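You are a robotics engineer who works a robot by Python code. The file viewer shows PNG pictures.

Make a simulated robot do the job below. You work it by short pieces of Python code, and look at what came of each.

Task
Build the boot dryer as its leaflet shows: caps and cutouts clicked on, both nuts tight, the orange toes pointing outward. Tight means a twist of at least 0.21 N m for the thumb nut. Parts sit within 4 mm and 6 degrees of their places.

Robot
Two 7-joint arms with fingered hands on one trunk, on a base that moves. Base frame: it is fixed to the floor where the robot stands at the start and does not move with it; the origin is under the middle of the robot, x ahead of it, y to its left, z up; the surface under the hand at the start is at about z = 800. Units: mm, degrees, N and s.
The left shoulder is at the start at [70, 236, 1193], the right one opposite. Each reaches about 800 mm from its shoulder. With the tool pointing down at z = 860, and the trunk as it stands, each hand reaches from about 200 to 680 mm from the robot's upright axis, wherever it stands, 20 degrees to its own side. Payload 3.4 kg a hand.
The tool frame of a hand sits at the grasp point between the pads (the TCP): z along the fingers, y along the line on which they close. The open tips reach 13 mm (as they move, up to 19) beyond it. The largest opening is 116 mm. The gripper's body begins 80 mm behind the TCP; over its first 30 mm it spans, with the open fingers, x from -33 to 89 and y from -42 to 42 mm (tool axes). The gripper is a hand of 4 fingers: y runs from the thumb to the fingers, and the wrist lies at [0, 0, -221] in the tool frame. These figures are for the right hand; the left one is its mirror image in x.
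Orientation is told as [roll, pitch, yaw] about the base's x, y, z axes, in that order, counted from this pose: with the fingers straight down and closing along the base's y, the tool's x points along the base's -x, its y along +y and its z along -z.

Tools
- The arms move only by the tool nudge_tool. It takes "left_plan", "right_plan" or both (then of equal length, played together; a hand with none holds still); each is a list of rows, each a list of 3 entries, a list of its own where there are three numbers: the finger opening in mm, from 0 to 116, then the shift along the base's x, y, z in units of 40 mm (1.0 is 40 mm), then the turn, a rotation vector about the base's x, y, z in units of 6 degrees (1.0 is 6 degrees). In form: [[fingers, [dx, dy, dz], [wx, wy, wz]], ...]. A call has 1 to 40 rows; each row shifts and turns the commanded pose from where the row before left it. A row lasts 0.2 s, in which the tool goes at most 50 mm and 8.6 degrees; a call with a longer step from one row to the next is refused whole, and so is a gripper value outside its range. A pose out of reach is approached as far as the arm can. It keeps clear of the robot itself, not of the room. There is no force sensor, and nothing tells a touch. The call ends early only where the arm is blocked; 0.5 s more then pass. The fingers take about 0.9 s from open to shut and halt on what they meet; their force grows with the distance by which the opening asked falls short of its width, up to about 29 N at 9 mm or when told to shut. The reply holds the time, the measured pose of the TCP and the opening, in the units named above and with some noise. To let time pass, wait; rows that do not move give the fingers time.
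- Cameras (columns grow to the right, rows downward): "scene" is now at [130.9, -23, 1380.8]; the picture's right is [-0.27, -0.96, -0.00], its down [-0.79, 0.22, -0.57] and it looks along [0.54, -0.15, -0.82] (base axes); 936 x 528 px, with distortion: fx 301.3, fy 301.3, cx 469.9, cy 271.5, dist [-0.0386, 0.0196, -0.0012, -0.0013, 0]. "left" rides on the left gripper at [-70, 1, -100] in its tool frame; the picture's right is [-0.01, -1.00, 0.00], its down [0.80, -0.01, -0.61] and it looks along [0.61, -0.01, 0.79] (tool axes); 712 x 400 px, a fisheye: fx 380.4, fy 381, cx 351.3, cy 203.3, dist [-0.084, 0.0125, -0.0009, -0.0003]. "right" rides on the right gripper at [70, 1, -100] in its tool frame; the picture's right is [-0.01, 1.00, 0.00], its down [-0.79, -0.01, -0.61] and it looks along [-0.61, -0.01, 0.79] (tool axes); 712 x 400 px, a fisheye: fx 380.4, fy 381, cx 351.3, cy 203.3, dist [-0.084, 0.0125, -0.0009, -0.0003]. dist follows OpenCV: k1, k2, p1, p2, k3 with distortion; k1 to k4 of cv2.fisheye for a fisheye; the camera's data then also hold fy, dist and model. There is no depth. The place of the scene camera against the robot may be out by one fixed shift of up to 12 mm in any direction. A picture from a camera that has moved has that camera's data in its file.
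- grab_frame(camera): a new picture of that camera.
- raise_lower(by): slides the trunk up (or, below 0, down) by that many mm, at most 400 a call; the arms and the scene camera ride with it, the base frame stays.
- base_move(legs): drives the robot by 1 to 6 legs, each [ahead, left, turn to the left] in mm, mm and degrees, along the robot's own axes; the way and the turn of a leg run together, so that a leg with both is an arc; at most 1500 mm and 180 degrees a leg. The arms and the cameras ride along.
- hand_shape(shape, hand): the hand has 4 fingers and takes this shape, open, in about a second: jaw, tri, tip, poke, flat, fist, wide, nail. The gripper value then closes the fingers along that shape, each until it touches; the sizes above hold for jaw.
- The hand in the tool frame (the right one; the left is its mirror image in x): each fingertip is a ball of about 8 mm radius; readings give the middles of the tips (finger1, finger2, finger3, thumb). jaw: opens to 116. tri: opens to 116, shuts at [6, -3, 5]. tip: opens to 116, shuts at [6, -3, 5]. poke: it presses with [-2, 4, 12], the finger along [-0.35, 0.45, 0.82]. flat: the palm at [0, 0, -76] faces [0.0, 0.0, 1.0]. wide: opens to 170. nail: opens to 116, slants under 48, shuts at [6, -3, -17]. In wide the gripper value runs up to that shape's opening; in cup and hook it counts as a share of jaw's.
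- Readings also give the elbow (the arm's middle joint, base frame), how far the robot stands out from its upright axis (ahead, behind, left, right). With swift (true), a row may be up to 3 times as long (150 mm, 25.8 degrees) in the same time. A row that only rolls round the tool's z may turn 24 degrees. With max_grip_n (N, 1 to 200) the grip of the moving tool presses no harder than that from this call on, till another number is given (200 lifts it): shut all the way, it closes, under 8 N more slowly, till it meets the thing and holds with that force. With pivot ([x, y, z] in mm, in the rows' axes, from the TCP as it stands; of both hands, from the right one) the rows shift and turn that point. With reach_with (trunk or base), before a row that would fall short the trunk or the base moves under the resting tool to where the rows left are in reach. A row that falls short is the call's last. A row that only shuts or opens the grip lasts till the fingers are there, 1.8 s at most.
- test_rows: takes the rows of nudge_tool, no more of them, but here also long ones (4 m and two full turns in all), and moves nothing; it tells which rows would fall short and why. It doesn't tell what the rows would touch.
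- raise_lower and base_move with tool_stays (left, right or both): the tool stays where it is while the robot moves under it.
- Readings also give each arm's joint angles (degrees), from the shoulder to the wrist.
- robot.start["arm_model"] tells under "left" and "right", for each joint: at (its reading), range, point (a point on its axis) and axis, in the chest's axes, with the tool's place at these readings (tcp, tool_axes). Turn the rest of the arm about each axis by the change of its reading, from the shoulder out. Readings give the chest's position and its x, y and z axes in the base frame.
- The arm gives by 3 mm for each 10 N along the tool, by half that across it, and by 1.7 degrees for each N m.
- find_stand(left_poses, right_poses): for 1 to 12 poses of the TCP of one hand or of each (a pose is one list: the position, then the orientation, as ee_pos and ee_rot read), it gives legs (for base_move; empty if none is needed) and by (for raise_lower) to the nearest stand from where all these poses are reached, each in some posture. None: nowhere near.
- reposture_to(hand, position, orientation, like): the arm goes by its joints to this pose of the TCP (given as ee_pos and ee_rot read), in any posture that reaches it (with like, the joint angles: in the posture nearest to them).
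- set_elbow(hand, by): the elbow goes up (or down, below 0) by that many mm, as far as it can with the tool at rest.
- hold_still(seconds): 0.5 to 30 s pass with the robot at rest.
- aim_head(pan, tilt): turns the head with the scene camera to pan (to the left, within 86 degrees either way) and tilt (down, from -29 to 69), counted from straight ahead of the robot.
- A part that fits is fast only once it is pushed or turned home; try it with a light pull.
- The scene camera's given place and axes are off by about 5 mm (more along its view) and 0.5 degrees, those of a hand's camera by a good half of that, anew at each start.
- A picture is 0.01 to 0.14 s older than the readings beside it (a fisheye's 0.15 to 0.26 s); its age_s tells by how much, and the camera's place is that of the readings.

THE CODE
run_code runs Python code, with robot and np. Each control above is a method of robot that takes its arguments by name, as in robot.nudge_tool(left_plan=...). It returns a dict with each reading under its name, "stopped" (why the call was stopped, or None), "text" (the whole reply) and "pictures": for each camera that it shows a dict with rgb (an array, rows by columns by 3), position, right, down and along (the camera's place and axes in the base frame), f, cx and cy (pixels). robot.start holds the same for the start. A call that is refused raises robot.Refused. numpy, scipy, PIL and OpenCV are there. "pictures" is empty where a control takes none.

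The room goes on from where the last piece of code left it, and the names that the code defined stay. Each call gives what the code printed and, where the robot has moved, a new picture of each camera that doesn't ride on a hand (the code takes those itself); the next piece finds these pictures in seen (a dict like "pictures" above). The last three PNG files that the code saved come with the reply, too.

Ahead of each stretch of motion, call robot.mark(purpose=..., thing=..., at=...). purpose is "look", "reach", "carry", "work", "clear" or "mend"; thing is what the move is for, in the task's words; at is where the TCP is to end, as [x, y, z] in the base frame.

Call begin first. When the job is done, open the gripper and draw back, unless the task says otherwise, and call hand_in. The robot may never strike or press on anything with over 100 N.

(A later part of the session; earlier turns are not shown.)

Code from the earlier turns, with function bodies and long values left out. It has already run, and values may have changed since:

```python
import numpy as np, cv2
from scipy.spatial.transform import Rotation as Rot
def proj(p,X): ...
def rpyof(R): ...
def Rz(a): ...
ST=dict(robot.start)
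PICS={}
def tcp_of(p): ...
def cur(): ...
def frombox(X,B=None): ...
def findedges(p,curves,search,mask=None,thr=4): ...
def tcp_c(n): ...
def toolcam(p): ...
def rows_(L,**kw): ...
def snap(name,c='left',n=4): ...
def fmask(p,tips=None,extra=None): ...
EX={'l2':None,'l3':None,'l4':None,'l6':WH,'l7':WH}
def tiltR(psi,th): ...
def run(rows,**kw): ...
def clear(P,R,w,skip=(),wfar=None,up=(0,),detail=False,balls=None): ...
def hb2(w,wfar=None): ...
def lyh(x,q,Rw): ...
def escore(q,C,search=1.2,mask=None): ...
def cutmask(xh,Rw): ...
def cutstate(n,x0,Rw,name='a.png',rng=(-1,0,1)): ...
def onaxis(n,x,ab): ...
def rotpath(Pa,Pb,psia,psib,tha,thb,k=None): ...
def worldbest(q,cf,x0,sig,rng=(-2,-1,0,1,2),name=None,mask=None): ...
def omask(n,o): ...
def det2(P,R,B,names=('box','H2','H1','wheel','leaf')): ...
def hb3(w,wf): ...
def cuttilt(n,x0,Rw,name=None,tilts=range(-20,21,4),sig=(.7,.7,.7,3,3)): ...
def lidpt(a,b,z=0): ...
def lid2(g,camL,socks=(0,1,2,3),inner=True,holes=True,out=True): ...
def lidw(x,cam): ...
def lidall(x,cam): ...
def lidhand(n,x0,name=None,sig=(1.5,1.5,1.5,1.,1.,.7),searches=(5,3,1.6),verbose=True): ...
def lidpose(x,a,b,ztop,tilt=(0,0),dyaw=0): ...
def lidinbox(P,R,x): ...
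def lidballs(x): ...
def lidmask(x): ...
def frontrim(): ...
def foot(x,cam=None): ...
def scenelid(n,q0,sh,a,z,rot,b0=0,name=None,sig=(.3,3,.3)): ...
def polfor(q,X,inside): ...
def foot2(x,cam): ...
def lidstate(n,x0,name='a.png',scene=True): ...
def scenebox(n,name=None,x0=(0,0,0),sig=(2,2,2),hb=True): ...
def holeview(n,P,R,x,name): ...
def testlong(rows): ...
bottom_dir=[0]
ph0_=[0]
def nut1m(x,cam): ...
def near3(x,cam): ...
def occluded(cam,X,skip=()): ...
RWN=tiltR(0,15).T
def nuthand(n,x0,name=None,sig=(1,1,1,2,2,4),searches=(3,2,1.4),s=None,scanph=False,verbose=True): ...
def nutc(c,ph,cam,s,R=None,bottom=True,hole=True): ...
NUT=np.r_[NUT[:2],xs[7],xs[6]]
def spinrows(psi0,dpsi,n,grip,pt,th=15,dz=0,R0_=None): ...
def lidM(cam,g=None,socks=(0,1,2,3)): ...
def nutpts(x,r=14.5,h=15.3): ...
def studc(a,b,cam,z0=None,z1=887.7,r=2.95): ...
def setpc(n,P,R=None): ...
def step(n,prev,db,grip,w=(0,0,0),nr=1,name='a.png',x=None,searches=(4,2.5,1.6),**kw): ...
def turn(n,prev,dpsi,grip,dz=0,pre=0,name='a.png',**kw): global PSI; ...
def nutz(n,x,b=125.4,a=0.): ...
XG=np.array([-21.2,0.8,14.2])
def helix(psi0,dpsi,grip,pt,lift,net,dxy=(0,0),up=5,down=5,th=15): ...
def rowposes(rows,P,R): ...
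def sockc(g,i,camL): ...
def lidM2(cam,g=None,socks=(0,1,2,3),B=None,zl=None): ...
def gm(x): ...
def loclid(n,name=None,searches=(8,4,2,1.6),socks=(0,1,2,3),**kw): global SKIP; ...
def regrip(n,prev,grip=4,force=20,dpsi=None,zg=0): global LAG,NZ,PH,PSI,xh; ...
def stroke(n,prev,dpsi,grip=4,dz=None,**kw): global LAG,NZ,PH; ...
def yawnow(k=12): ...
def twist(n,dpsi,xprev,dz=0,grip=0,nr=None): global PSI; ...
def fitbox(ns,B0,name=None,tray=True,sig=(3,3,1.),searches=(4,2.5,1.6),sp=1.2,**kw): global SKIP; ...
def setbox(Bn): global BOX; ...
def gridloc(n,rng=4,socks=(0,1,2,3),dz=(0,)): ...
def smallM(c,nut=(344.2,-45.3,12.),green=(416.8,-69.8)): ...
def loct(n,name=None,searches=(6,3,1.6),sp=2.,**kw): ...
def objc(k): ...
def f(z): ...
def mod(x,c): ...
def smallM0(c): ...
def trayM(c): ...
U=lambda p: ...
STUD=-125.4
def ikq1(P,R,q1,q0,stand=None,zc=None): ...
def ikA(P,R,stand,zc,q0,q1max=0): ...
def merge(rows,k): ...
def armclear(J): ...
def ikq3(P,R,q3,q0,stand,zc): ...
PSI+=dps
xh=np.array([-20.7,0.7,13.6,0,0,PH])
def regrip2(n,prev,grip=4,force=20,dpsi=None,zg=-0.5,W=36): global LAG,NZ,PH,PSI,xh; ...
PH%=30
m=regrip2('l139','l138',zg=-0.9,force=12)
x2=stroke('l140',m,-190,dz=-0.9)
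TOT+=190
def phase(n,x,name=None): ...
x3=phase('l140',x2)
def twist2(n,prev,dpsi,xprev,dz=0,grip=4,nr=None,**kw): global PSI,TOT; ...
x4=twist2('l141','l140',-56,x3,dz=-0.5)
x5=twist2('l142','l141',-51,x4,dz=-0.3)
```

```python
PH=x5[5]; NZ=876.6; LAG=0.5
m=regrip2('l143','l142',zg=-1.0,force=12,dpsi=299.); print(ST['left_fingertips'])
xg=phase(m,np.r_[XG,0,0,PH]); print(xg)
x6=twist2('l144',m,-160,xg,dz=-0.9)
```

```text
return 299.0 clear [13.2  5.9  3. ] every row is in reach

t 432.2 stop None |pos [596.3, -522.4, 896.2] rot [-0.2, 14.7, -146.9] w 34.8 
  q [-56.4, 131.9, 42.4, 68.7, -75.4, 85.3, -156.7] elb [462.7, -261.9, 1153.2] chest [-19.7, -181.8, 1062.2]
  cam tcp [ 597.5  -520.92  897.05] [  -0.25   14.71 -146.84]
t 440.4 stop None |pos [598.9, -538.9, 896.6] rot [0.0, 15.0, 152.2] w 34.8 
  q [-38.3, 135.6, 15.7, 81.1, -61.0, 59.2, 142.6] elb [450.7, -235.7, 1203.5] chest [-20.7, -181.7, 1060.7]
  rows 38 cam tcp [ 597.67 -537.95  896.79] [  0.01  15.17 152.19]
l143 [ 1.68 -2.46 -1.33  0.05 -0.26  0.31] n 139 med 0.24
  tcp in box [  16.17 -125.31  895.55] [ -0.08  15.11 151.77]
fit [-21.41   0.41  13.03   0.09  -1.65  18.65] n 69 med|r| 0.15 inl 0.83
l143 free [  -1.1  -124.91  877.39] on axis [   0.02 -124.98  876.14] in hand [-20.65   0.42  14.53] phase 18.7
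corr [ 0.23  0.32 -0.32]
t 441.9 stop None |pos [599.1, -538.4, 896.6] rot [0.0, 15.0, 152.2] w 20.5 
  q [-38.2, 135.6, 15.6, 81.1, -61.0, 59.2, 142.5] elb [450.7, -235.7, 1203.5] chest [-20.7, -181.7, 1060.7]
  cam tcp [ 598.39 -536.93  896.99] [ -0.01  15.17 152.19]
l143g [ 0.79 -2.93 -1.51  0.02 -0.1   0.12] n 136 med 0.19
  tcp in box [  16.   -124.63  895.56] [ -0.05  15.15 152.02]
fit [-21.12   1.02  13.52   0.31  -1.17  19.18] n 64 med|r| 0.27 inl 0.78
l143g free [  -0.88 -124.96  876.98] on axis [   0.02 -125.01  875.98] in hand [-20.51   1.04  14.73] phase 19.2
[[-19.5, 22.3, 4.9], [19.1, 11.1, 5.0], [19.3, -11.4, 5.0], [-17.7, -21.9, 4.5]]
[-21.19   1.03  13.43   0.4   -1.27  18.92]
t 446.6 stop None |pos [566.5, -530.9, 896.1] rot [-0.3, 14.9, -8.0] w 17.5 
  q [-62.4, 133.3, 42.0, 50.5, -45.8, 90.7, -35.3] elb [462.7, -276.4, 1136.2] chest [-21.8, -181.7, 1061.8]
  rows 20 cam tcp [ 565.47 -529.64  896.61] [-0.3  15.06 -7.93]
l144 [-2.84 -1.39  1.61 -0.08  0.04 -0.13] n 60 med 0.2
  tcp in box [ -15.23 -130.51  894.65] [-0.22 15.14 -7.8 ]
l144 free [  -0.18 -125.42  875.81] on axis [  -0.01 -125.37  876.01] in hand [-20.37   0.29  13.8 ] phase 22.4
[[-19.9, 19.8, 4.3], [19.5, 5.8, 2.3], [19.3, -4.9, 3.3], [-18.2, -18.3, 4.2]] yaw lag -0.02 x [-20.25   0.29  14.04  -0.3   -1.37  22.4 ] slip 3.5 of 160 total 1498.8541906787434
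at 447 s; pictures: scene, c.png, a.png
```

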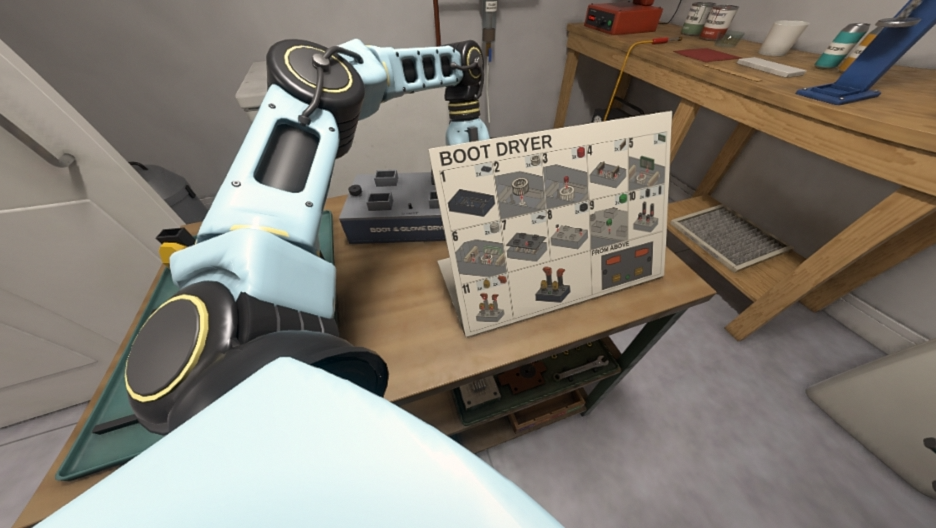

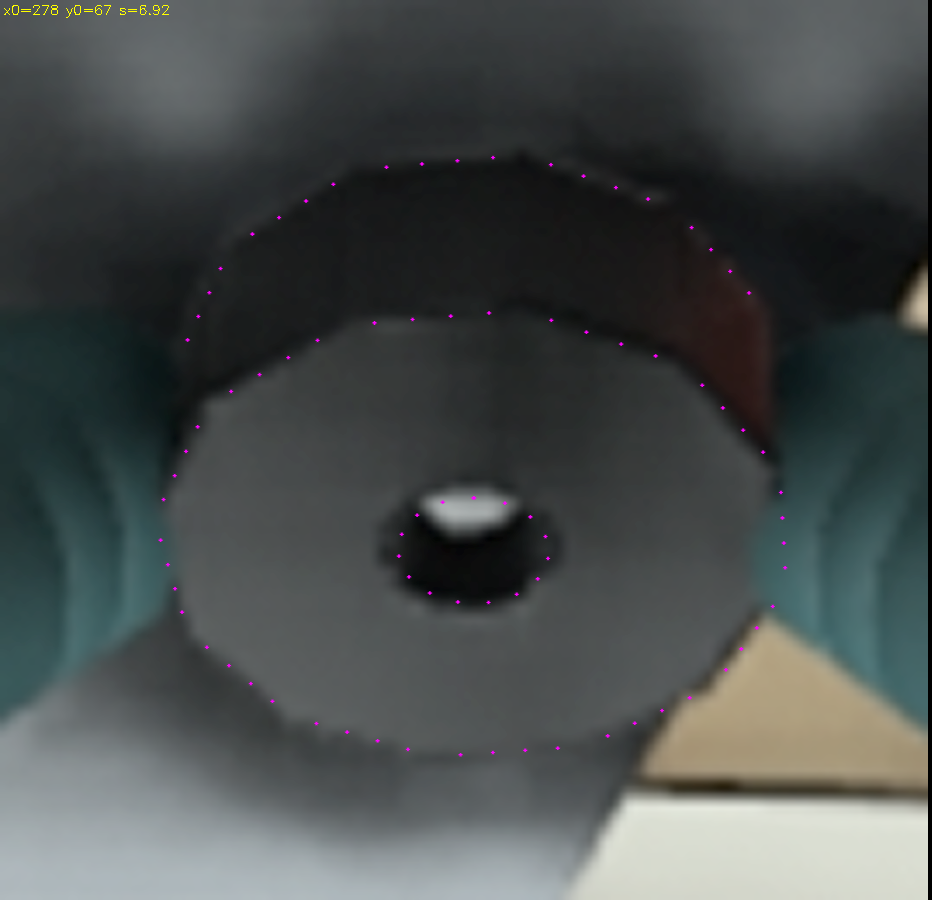

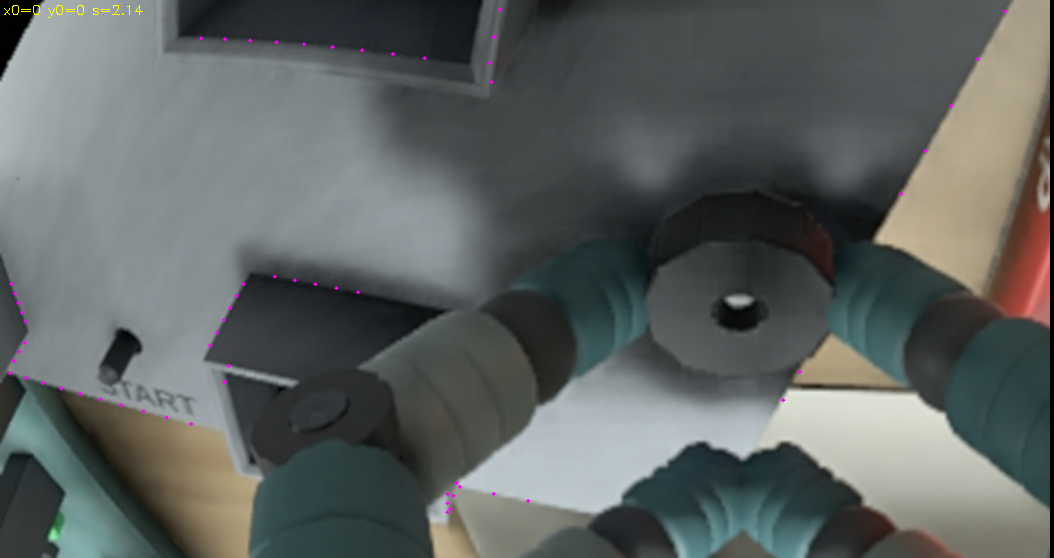

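```python
P,R=tcp_c('l144'); NZ=875.8; dps=97.0; piv=np.array([-20.3,0.4,13.9]); Rc=tiltR(PSI,15)
print(clear(P,R,36,skip=('box',),balls=hb2(36),detail=True))
XT=np.array([-21.4,0.8,14.0])
rows=spinrows(PSI,dps,12,35,piv); Pe,Re=rowposes(rows,P,Rc)[-1]; tgt=frombox([0,STUD,NZ])-Re@XT; e=tgt-Pe; print(e)
for r in rows: r[1]=[float(a+b/40/12) for a,b in zip(r[1],e*[.6,.6,1])]
rows_([(35,[0,0,0.5],[0,0,0],1),(35,[0,0,0],[0,0,0],2)],max_grip_n=200)
run(rows+[[35.,[0,0,0],[0,0,0]]]); PSI+=dps
n='l145'; snap(n); EX[n]=nutpts(np.r_[XT,0,0,0]); setpc(n,tgt); P,R=loclid(n,'a.png',size=700,searches=(8,5,2.5,1.6))
x0=np.r_[R.T@(frombox([0,STUD,NZ])-P),0,0,15]; x2=phase(n,x0,'c.png'); print(x0,x2,rpyof(tcp_of(PICS[n])[1]),PSI); nutz(n,x2,b=STUD)
```

```text
[('sFR', 13.1), ('sRR', 26.0), ('floor', 69.9)]
[ 0.41 -1.21  0.21]
t 448.0 stop None |pos [567.6, -529.5, 897.2] rot [-0.2, 14.9, -7.9] w 35.9 
  q [-62.4, 133.3, 42.0, 50.4, -46.0, 90.7, -35.3] elb [463.0, -276.8, 1136.3] chest [-21.5, -181.4, 1061.8]
  cam tcp [ 566.26 -529.98  895.97] [-0.26 14.91 -7.76]
t 451.0 stop None |pos [583.4, -548.1, 896.2] rot [0.1, 14.9, 89.2] w 35.9 
  q [-41.7, 125.9, 24.4, 76.7, -53.1, 61.8, 69.8] elb [473.5, -212.3, 1170.0] chest [-21.6, -181.2, 1061.7]
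  rows 13 cam tcp [ 583.33 -547.35  895.96] [ 0.16 14.78 89.22]
l145 [-1.3  -2.5  -1.79  0.02 -0.01  0.02] n 44 med 0.24
  tcp in box [   7.45 -139.08  895.06] [ 0.15 14.76 89.2 ]
[-19.94   0.98  14.67   0.     0.    15.  ] [-20.13   0.65  13.3    0.07  -0.57  15.22] [ 0.16 14.78 89.22] 89.08114601804482
l145 free [   0.08 -124.78  877.07] on axis [   0.3  -125.27  876.47] in hand [-19.76   0.65  14.01] phase 15.2
at 451 s; pictures: scene, a.png, c.png
```

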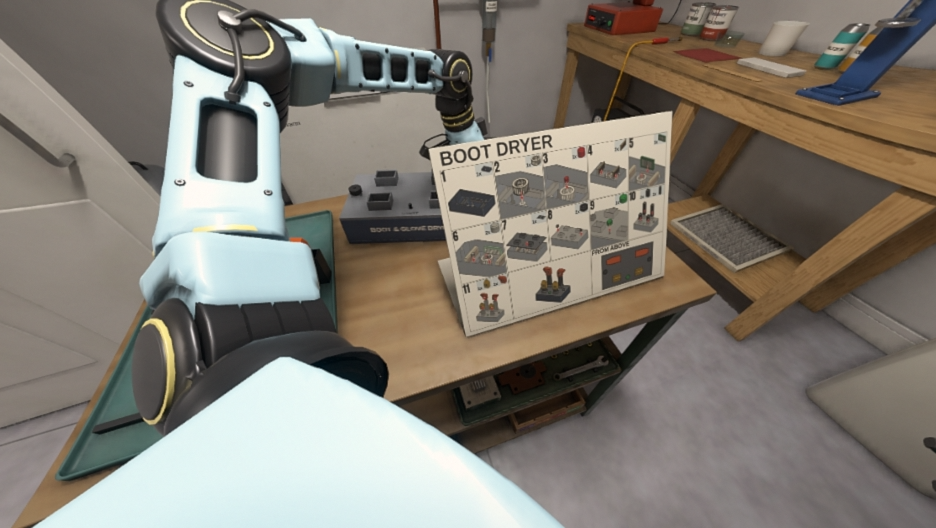

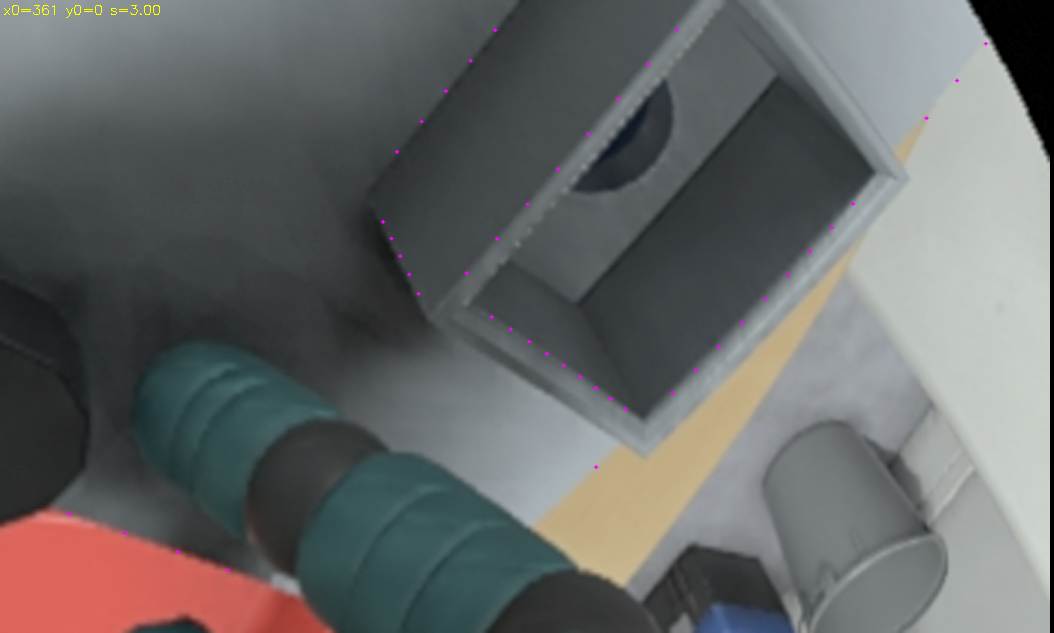

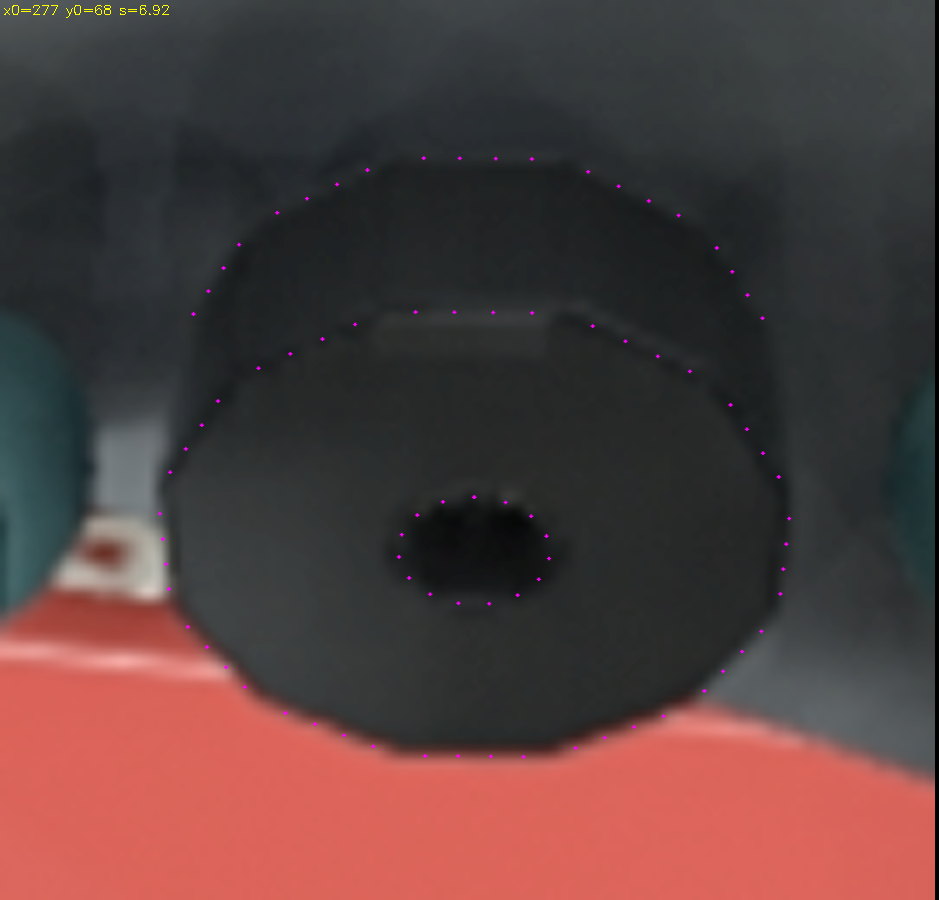

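```python
xdir=np.array([R[0,0],R[1,0],0]); xdir/=np.linalg.norm(xdir); d=xdir*1.7+[0,0,-1.0]
rows_([(30,d,[0,0,0],1),(30,[0,0,0],[0,0,0],1),(0,[0,0,0],[0,0,0],1),(0,[0,0,0],[0,0,0],3)],max_grip_n=200)
n='l146'; snap(n); EX[n]=EX['l145']; setpc(n,P+d); P,R=loclid(n,searches=(5,2.5,1.6)); xg=phase(n,np.r_[XT,0,0,15]); nutz(n,xg,b=STUD); print(xg,ST['left_fingertips'],'yaw lag',rpyof(tcp_of(PICS[n])[1])[2]-PSI)
xh=np.r_[xg[:3]*.5+np.array([-21.2,.7,13.2])*.5,0,0,xg[5]]
x7=twist2('l147','l146',-14,xg,grip=0,nr=3,dz=-0.5)
```

```text
t 453.0 stop None |pos [583.8, -550.0, 895.7] rot [0.1, 14.8, 89.1] w 18.9 
  q [-42.0, 126.1, 24.6, 76.4, -52.9, 61.7, 69.6] elb [470.5, -216.5, 1172.8] chest [-21.6, -181.2, 1061.7]
  cam tcp [ 581.72 -548.12  895.22] [ 0.25 14.75 89.05]
l146 [ 0.49 -2.46 -2.51  0.   -0.01  0.1 ] n 51 med 0.29
  tcp in box [   7.73 -139.24  894.81] [ 0.17 14.75 88.96]
l146 free [  -0.48 -124.37  876.96] on axis [  -0.03 -125.41  875.69] in hand [-20.15   1.26  14.47] phase 15.1
[-20.93   1.24  12.96   0.23   0.    15.12] [[-19.0, 21.7, 3.9], [18.8, 5.7, 5.0], [18.5, -6.7, 5.9], [-17.9, -22.5, 4.1]] yaw lag -0.026459227331358193
t 454.3 stop None |pos [579.6, -549.4, 895.0] rot [0.2, 15.0, 75.4] w 15.5 
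  q [-45.0, 125.3, 28.1, 73.5, -50.7, 64.9, 53.9] elb [474.3, -218.0, 1163.5] chest [-20.4, -181.2, 1061.1]
  rows 3 cam tcp [ 579.74 -547.73  894.46] [ 0.05 14.9  75.46]
l147 [-2.64 -1.56 -2.12 -0.    0.08 -0.16] n 50 med 0.24
  tcp in box [   3.88 -141.03  894.54] [ 0.13 14.9  75.64]
l147 free [  -0.48 -124.39  877.03] on axis [  -0.3  -125.45  875.84] in hand [-20.36   1.01  13.93] phase 18.8
[[-18.5, 18.9, 4.1], [19.6, 3.9, 3.6], [19.4, -6.7, 3.8], [-18.1, -16.6, 3.7]] yaw lag 0.38 x [-21.1    0.99  12.5    0.12  -0.23  18.79] slip 3.7 of 14 total 1512.8541906787434
at 454 s; pictures: scene, c.png, a.png
```

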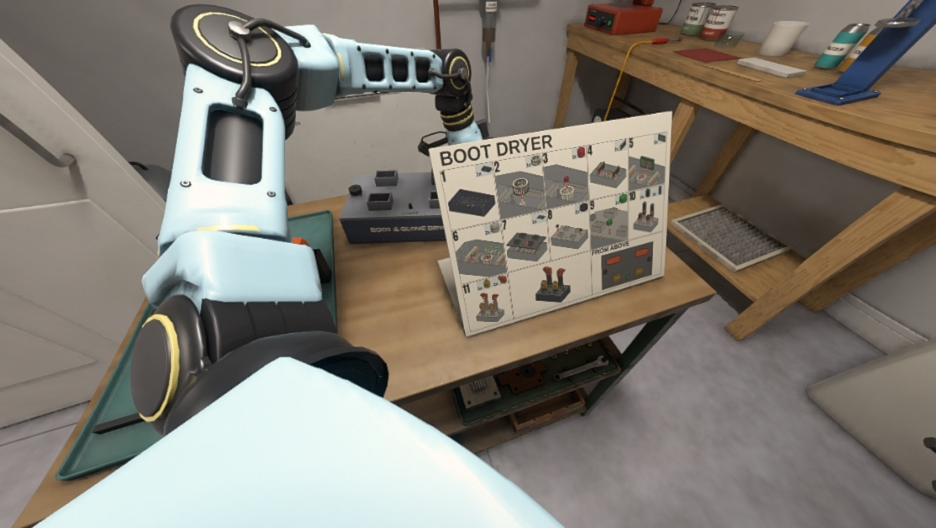

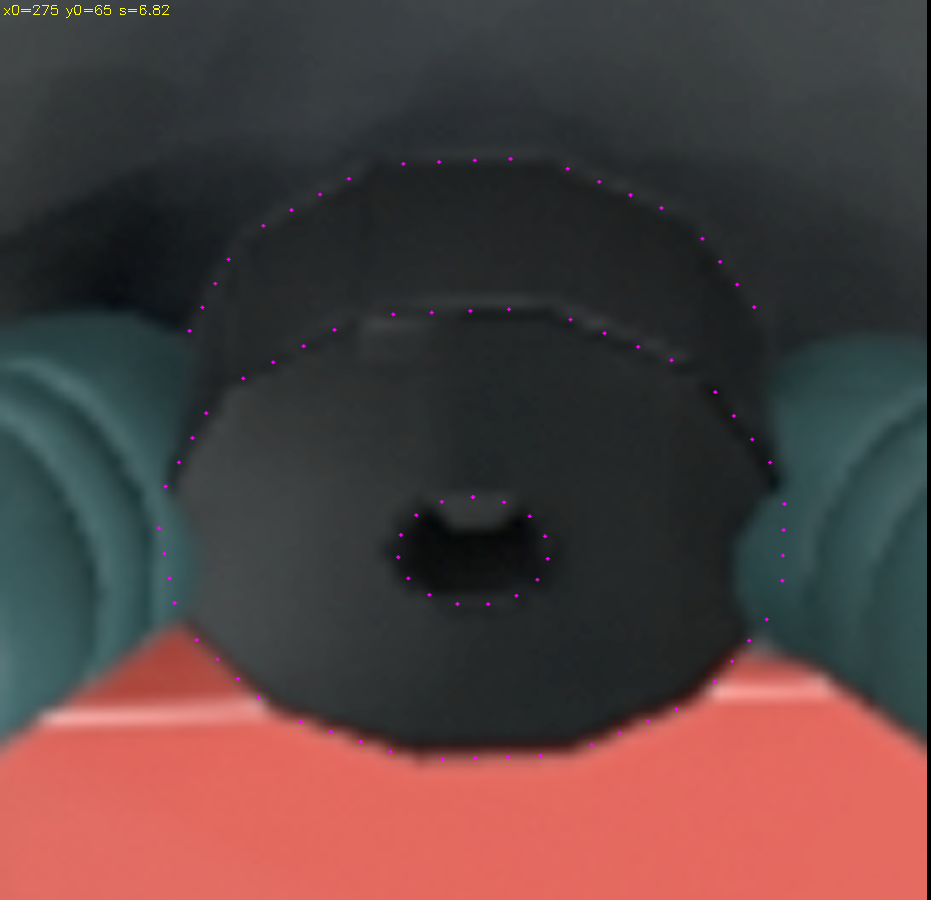

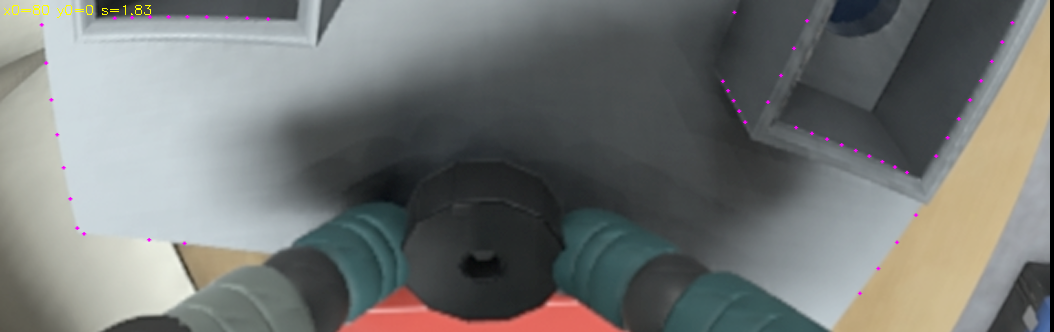

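```python
x8=twist2('l148','l147',-10,x7,grip=0,nr=3,dz=-0.2)
```

```text
t 455.7 stop None |pos [576.6, -549.4, 895.1] rot [0.0, 14.9, 65.6] w 15.6 
  q [-47.2, 125.3, 30.4, 71.1, -49.2, 67.6, 42.7] elb [473.2, -219.4, 1159.0] chest [-20.3, -181.0, 1061.2]
  rows 3 cam tcp [ 575.99 -547.23  894.49] [-0.01 14.79 65.59]
l148 [-1.91 -1.76 -2.23  0.02 -0.01  0.12] n 56 med 0.12
  tcp in box [   1.24 -141.48  894.45] [-0.1  14.78 65.49]
l148 free [  -0.12 -123.88  877.16] on axis [  -0.11 -125.4   875.46] in hand [-20.41   1.06  14.26] phase 24.2
[[-18.5, 18.9, 4.1], [19.6, 3.9, 3.6], [19.4, -6.7, 3.8], [-19.3, -16.5, 2.9]] yaw lag 0.51 x [-21.45   1.03  12.22   0.36  -0.47  24.23] slip 5.4 of 10 total 1522.8541906787434
at 456 s; pictures: scene, c.png, a.png
```

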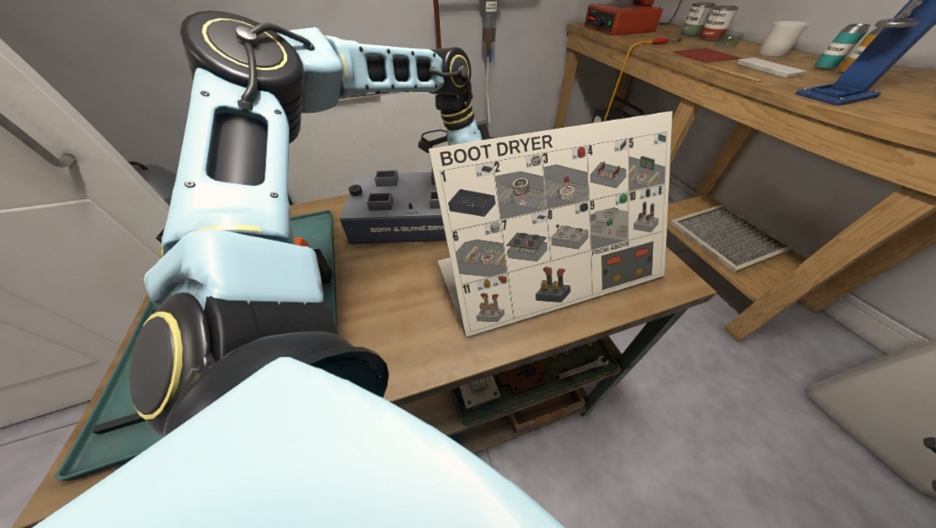

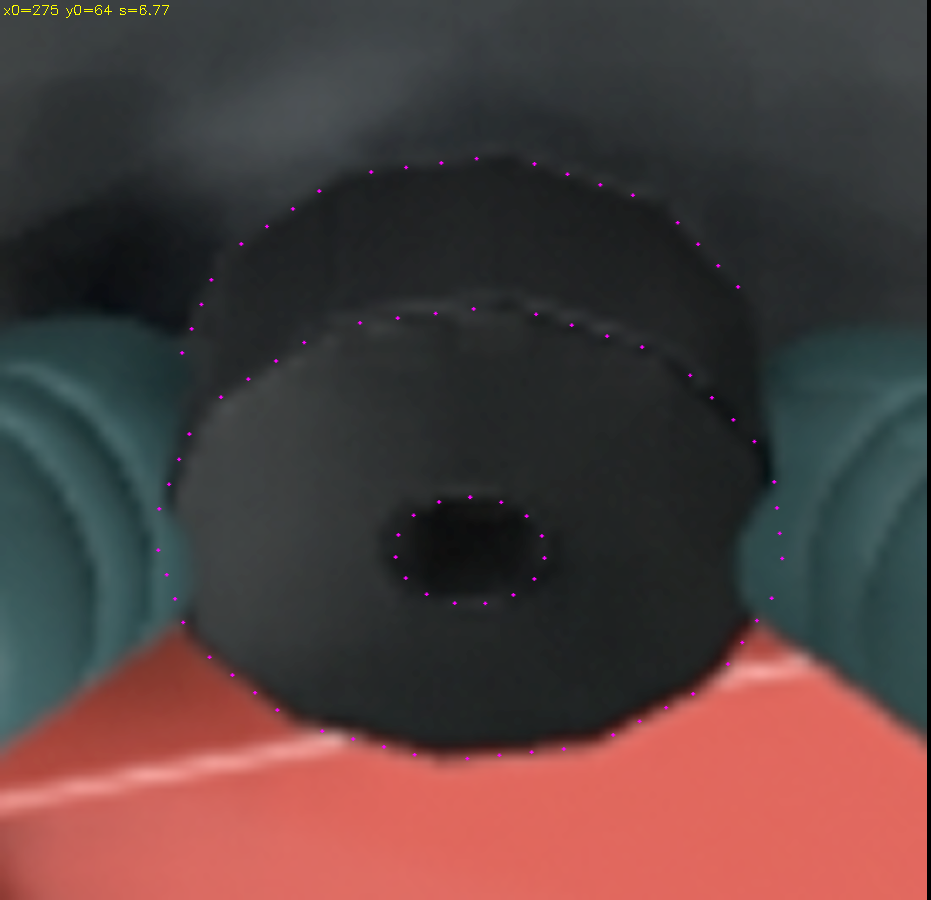

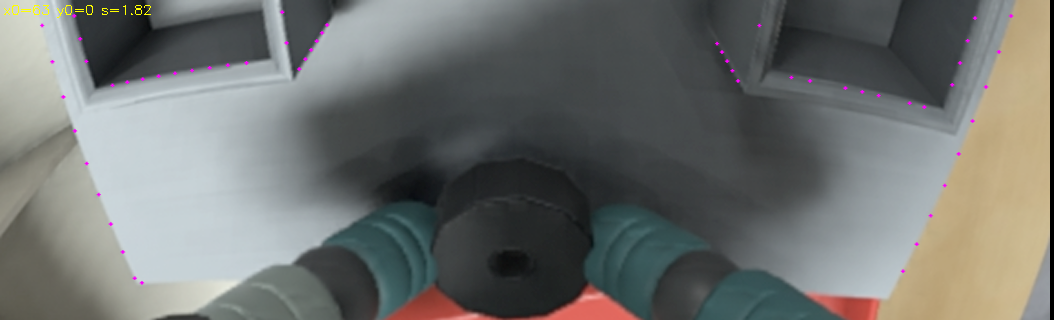

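```python
x9=twist2('l149','l148',-7,x8,grip=0,nr=2,dz=0)
y0=rpyof(tcp_of(PICS['l149'])[1]); q0=np.array(ST['left_joint angles'])
robot.mark(purpose='clear',thing='thumb nut',at=[float(v) for v in cur()[0]+[0,0,30]])
rows_([(36,[0,0,1.0],[0,0,0],1),(36,[0,0,0],[0,0,0],2)],max_grip_n=200)
snap('l150'); y1=rpyof(tcp_of(PICS['l150'])[1]); print(y0,y1,np.array(ST['left_joint angles'])-q0,ST['left_fingertips'])
x10=phase('l150',x9,'b.png'); print(x9,x10)
```

```text
t 456.7 stop None |pos [575.1, -547.9, 895.3] rot [0.0, 15.1, 58.3] w 15.6 
  q [-49.0, 125.4, 32.1, 69.2, -48.0, 69.7, 34.4] elb [476.3, -222.7, 1156.5] chest [-20.7, -180.9, 1061.2]
  rows 2 cam tcp [ 574.01 -547.57  894.69] [-0.01 15.1  58.22]
l149 [-3.23 -2.01 -2.62  0.04  0.06 -0.14] n 50 med 0.23
  tcp in box [  -1.17 -141.8   894.63] [ 0.06 15.06 58.37]
l149 free [  -0.36 -124.22  877.4 ] on axis [  -0.5  -125.34  876.15] in hand [-20.67   1.04  13.58] phase 20.4
[[-18.5, 18.9, 4.1], [19.6, 3.9, 3.6], [19.4, -6.7, 3.8], [-19.3, -16.5, 2.9]] yaw lag 0.14 x [-21.44   1.02  12.08   0.34  -0.58  20.35] slip 26.1 of 7 total 1529.8541906787434
t 457.9 stop None |pos [575.2, -548.2, 895.7] rot [-0.2, 15.1, 57.9] w 38.3 
  q [-48.7, 125.3, 32.1, 69.4, -48.1, 69.6, 34.1] elb [475.5, -224.0, 1157.9] chest [-20.1, -181.3, 1061.1]
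  cam tcp [ 573.61 -546.02  895.41] [-0.14 15.11 57.88]
[-0.01 15.1  58.22] [-0.14 15.11 57.88] [ 0.3 -0.1  0.   0.2 -0.1 -0.1 -0.3] [[-19.5, 33.0, 4.2], [19.3, 26.6, 4.8], [19.5, -25.4, 5.9], [-18.5, -27.4, 5.2]]
[-21.44   1.02  12.08   0.34  -0.58  20.35] [-21.78   1.38  11.93   0.63  -1.12  21.13]
at 458 s; pictures: scene, c.png, a.png, b.png
```

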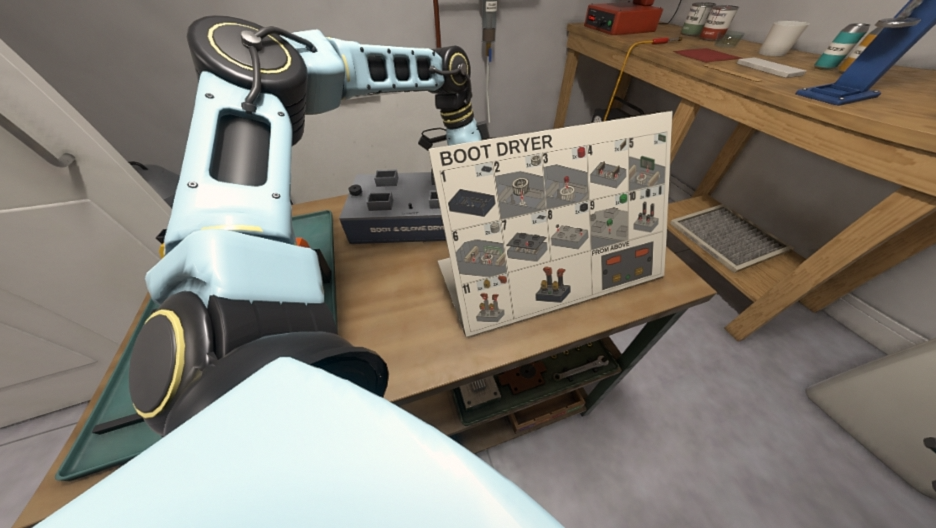

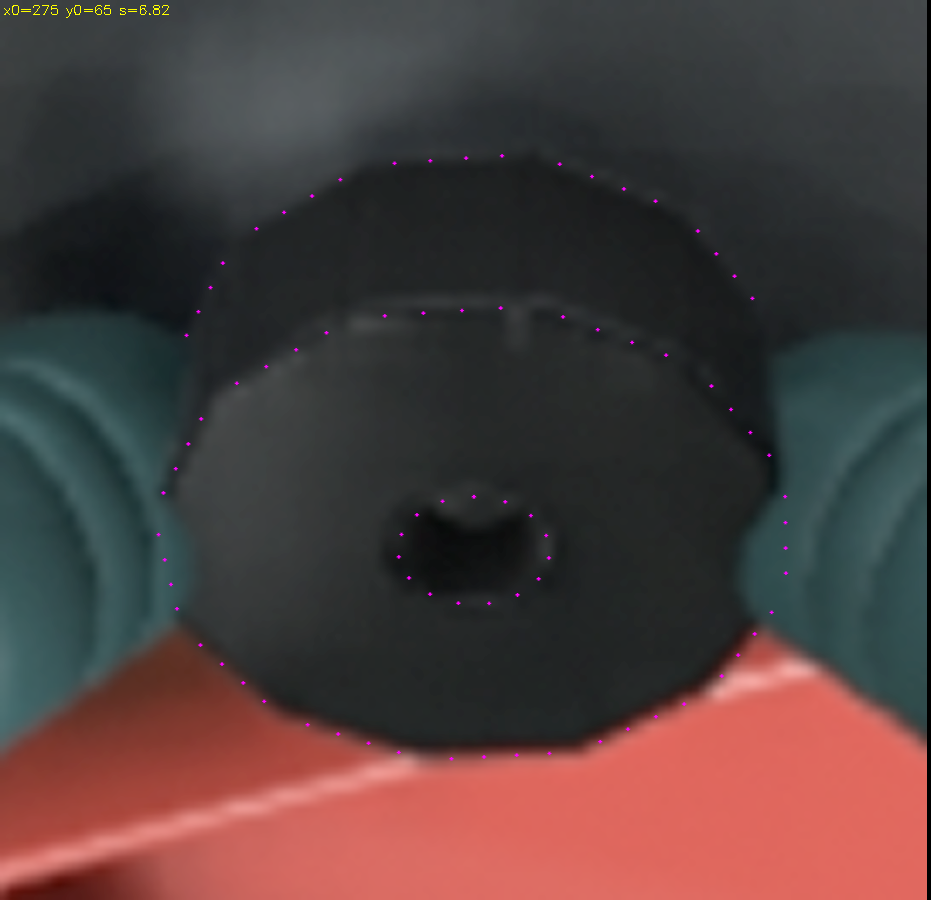

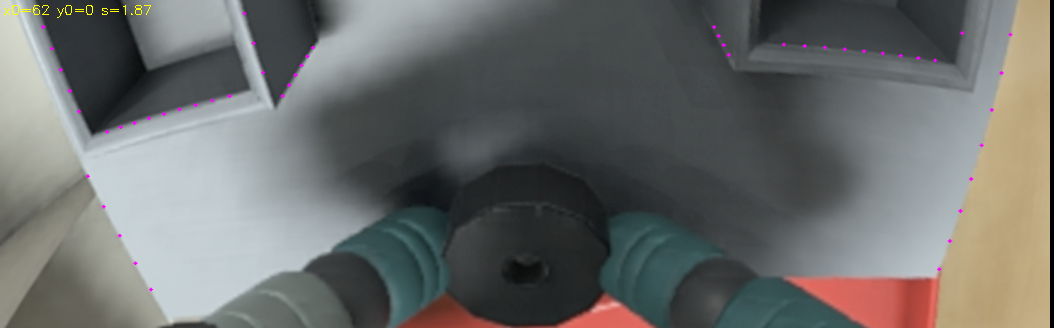

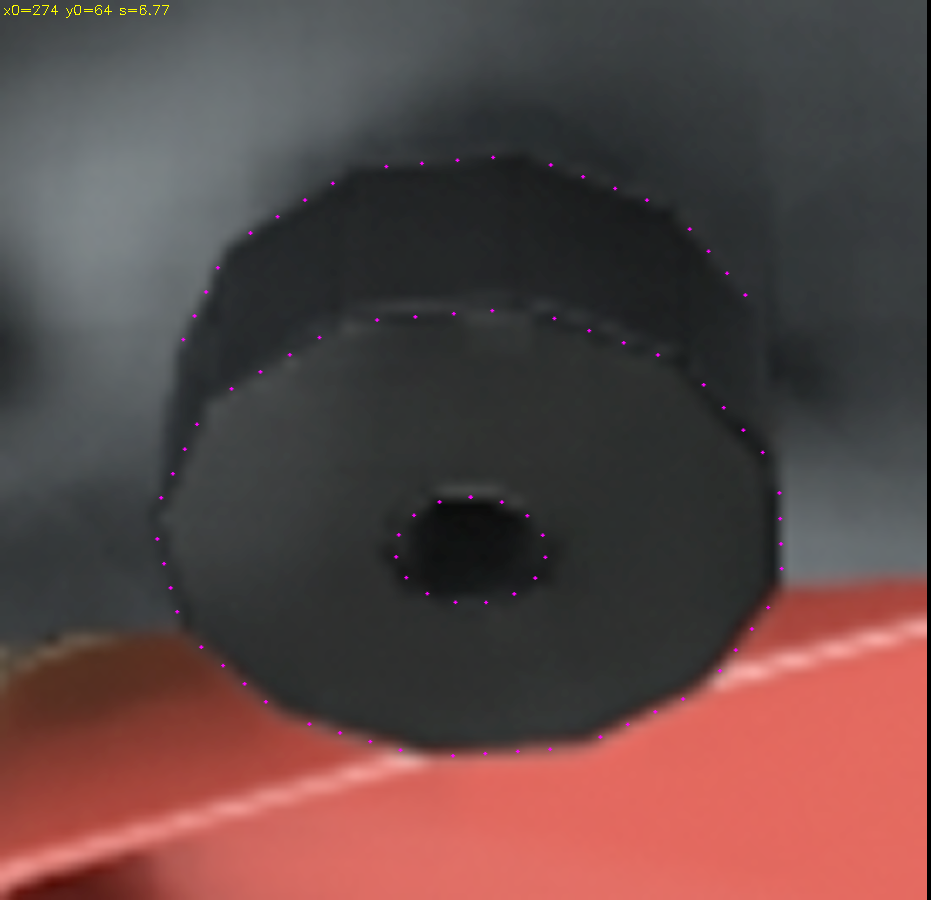

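```python
EX['l150']=nutpts(x10); setpc('l150',tcp_c('l149')[0]+[0,0,.5]); P,R=loclid('l150',searches=(5,2.5,1.6))
robot.mark(purpose='work',thing='thumb nut',at=[float(v) for v in P])
xh=np.array([-21.1,1.0,12.9,0,0,15])
rows=spinrows(PSI,7,1,31,xh[:3])+[[31.,[0,0,0],[0,0,0]]]+[[0.,[0,0,0],[0,0,0]]]*7; run(rows); PSI+=7
n='l151'; snap(n); EX[n]=EX['l150']; setpc(n,P+R@xh[:3]-Rz(7)@R@xh[:3]); P,R=loclid(n,searches=(5,2.5,1.6)); xg=phase(n,xh); nutz(n,xg,b=STUD); print(xg,ST['left_fingertips'],'yaw lag',rpyof(tcp_of(PICS[n])[1])[2]-PSI)
x11=twist2('l152','l151',-12,xg,grip=0,nr=3,dz=-0.3)
```

```text
l150 [-1.47 -1.98 -1.34  0.05 -0.06  0.08] n 55 med 0.16
  tcp in box [  -0.76 -141.73  894.58] [-0.16 15.06 57.78]
t 461.0 stop None |pos [577.2, -549.4, 895.1] rot [-0.1, 15.1, 64.7] w 14.2 
  q [-47.1, 125.4, 30.2, 71.0, -48.7, 67.5, 41.6] elb [471.0, -222.9, 1154.7] chest [-19.9, -181.5, 1061.1]
  rows 9 cam tcp [ 576.02 -548.17  894.94] [-0.09 15.19 64.79]
l151 [-1.52 -1.85 -2.54  0.05 -0.03  0.12] n 55 med 0.17
  tcp in box [   2.06 -141.94  894.94] [-0.16 15.14 64.67]
l151 free [  -0.2  -124.    877.32] on axis [  -0.23 -125.39  875.77] in hand [-20.99   2.23  14.17] phase 15.3
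[-21.93   2.19  12.31   0.18  -0.95  15.25] [[-19.0, 20.1, 3.9], [18.4, 4.2, 5.1], [18.9, -5.1, 4.2], [-19.0, -15.7, 3.4]] yaw lag -0.29342971411661267
t 462.2 stop None |pos [573.9, -549.3, 894.0] rot [0.1, 15.3, 53.1] w 14.8 
  q [-50.1, 125.8, 32.9, 67.4, -46.6, 71.3, 28.3] elb [475.8, -229.6, 1153.6] chest [-20.2, -181.9, 1061.0]
  rows 3 cam tcp [ 573.3  -546.95  894.7 ] [ 0.17 15.29 53.27]
l152 [-2.43 -1.58 -1.72  0.08  0.05 -0.06] n 52 med 0.24
  tcp in box [  -1.14 -142.37  894.37] [ 0.19 15.21 53.35]
l152 free [  -0.02 -124.08  877.12] on axis [  -0.32 -125.32  875.7 ] in hand [-21.2    2.4   13.59] phase 22.8
[[-18.7, 20.9, 4.4], [18.3, 4.2, 4.0], [18.9, -5.1, 4.2], [-18.9, -16.1, 2.6]] yaw lag 0.19 x [-22.06   2.36  11.89   0.28  -1.22  22.78] slip 7.5 of 12 total 1541.8541906787434
at 462 s; pictures: scene, c.png, a.png
```

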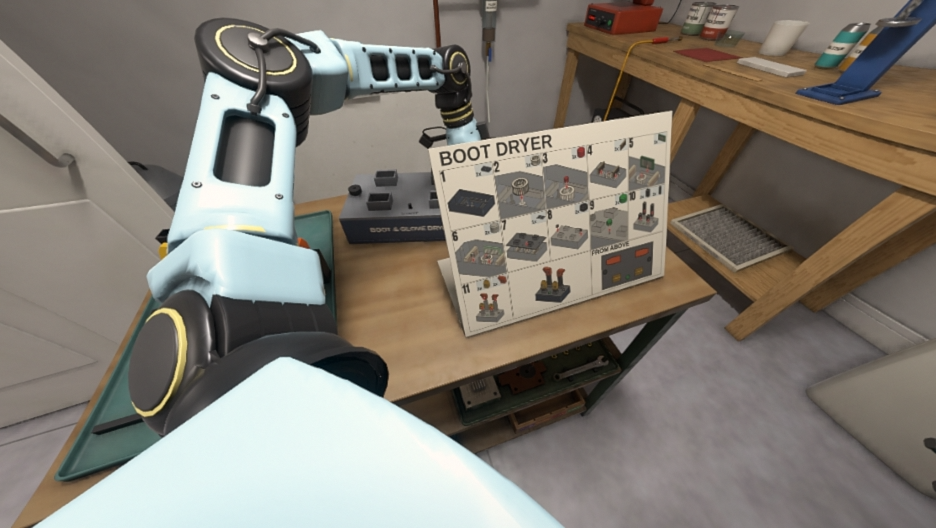

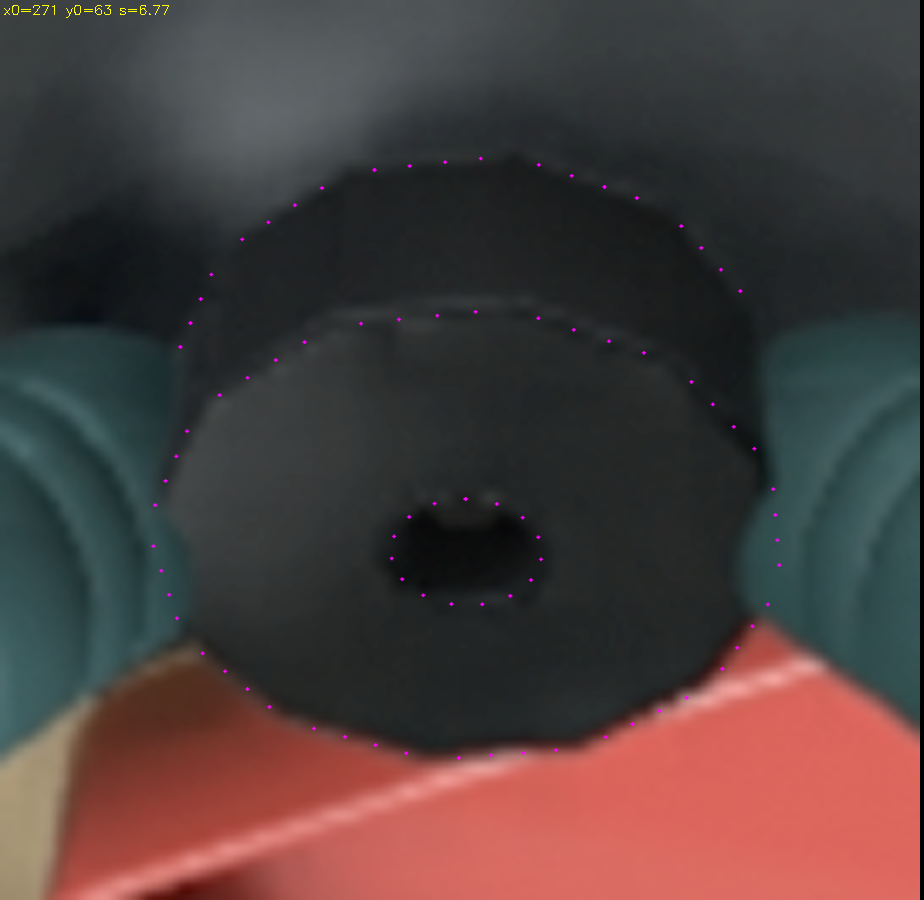

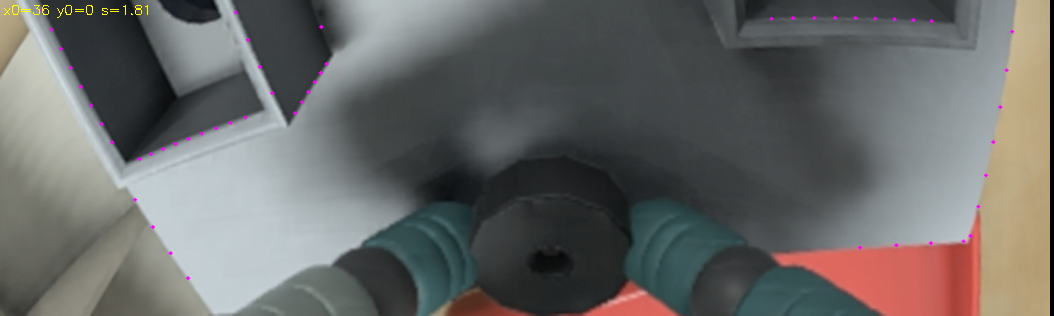

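```python
x12=twist2('l153','l152',-10,x11,grip=0,nr=3,dz=0)
```

```text
t 463.4 stop None |pos [570.6, -546.8, 895.6] rot [0.1, 15.1, 43.4] w 14.8 
  q [-52.5, 126.8, 34.8, 64.4, -45.4, 74.6, 17.6] elb [470.8, -233.7, 1152.1] chest [-20.6, -181.8, 1061.0]
  rows 3 cam tcp [ 572.14 -544.65  895.16] [ 0.11 15.08 43.43]
l153 [-2.98 -0.97 -0.11  0.03  0.04 -0.06] n 47 med 0.13
  tcp in box [  -3.81 -141.93  894.42] [ 0.14 15.05 43.51]
l153 free [   0.42 -123.95  877.38] on axis [  -0.18 -125.33  875.72] in hand [-21.09   2.48  13.7 ] phase 24.0
[[-18.7, 20.9, 4.4], [18.3, 4.2, 4.0], [18.9, -5.1, 4.2], [-18.7, -15.7, 3.3]] yaw lag 0.35 x [-22.11   2.42  11.7    0.06  -1.16  23.96] slip 1.2 of 10 total 1551.8541906787434
at 463 s; pictures: scene, c.png, a.png
```

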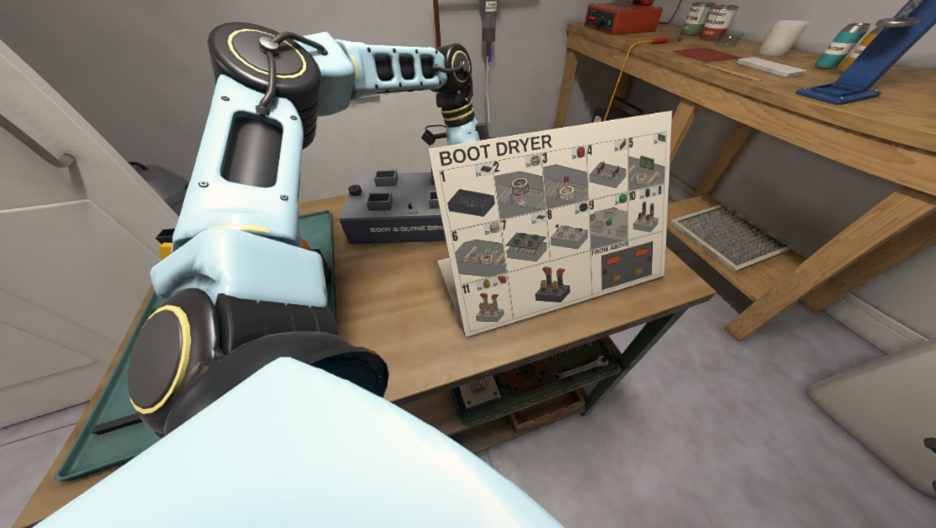

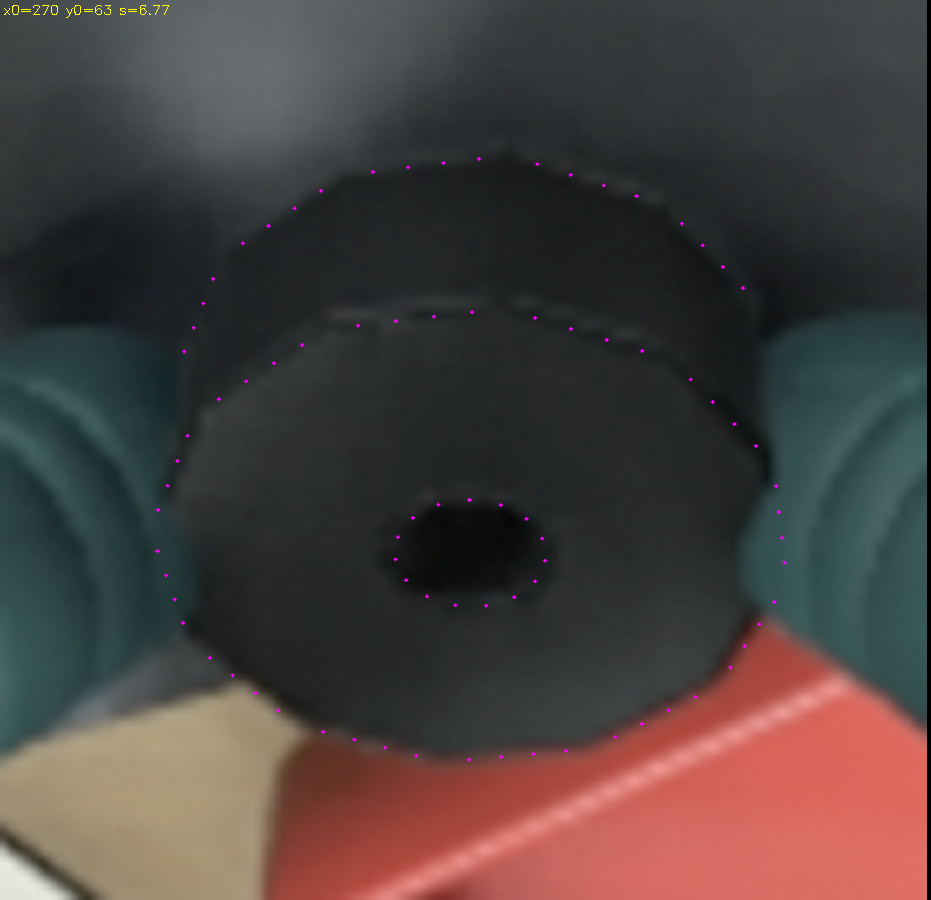

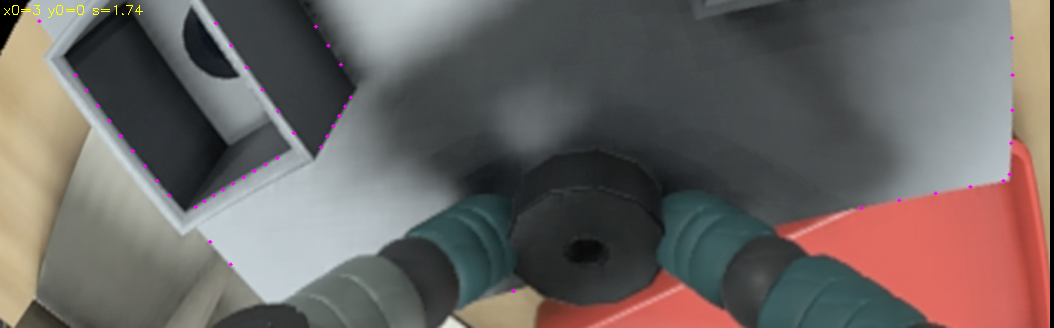

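```python
x13=twist2('l154','l153',-10,x12,grip=0,nr=3,dz=0)
```

```text
t 464.9 stop None |pos [569.3, -543.8, 894.4] rot [-0.1, 15.0, 33.7] w 14.8 
  q [-54.5, 127.8, 36.3, 61.9, -44.7, 77.6, 7.3] elb [473.6, -244.7, 1151.3] chest [-20.2, -181.7, 1061.0]
  rows 3 cam tcp [ 569.46 -543.47  894.64] [-0.14 15.01 33.63]
l154 [-3.03 -1.36 -1.52 -0.05 -0.05 -0.03] n 63 med 0.16
  tcp in box [  -5.98 -140.43  894.57] [-0.09 15.05 33.62]
l154 free [   1.3  -123.82  877.74] on axis [   0.2  -125.53  875.49] in hand [-20.38   2.32  14.27] phase 24.1
[[-18.7, 20.9, 4.4], [18.3, 4.2, 4.0], [18.9, -5.1, 4.2], [-18.7, -15.7, 3.3]] yaw lag 0.55 x [-21.75   2.25  11.57  -0.06  -0.94  24.07] slip 0.1 of 10 total 1561.8541906787434
at 465 s; pictures: scene, c.png, a.png
```

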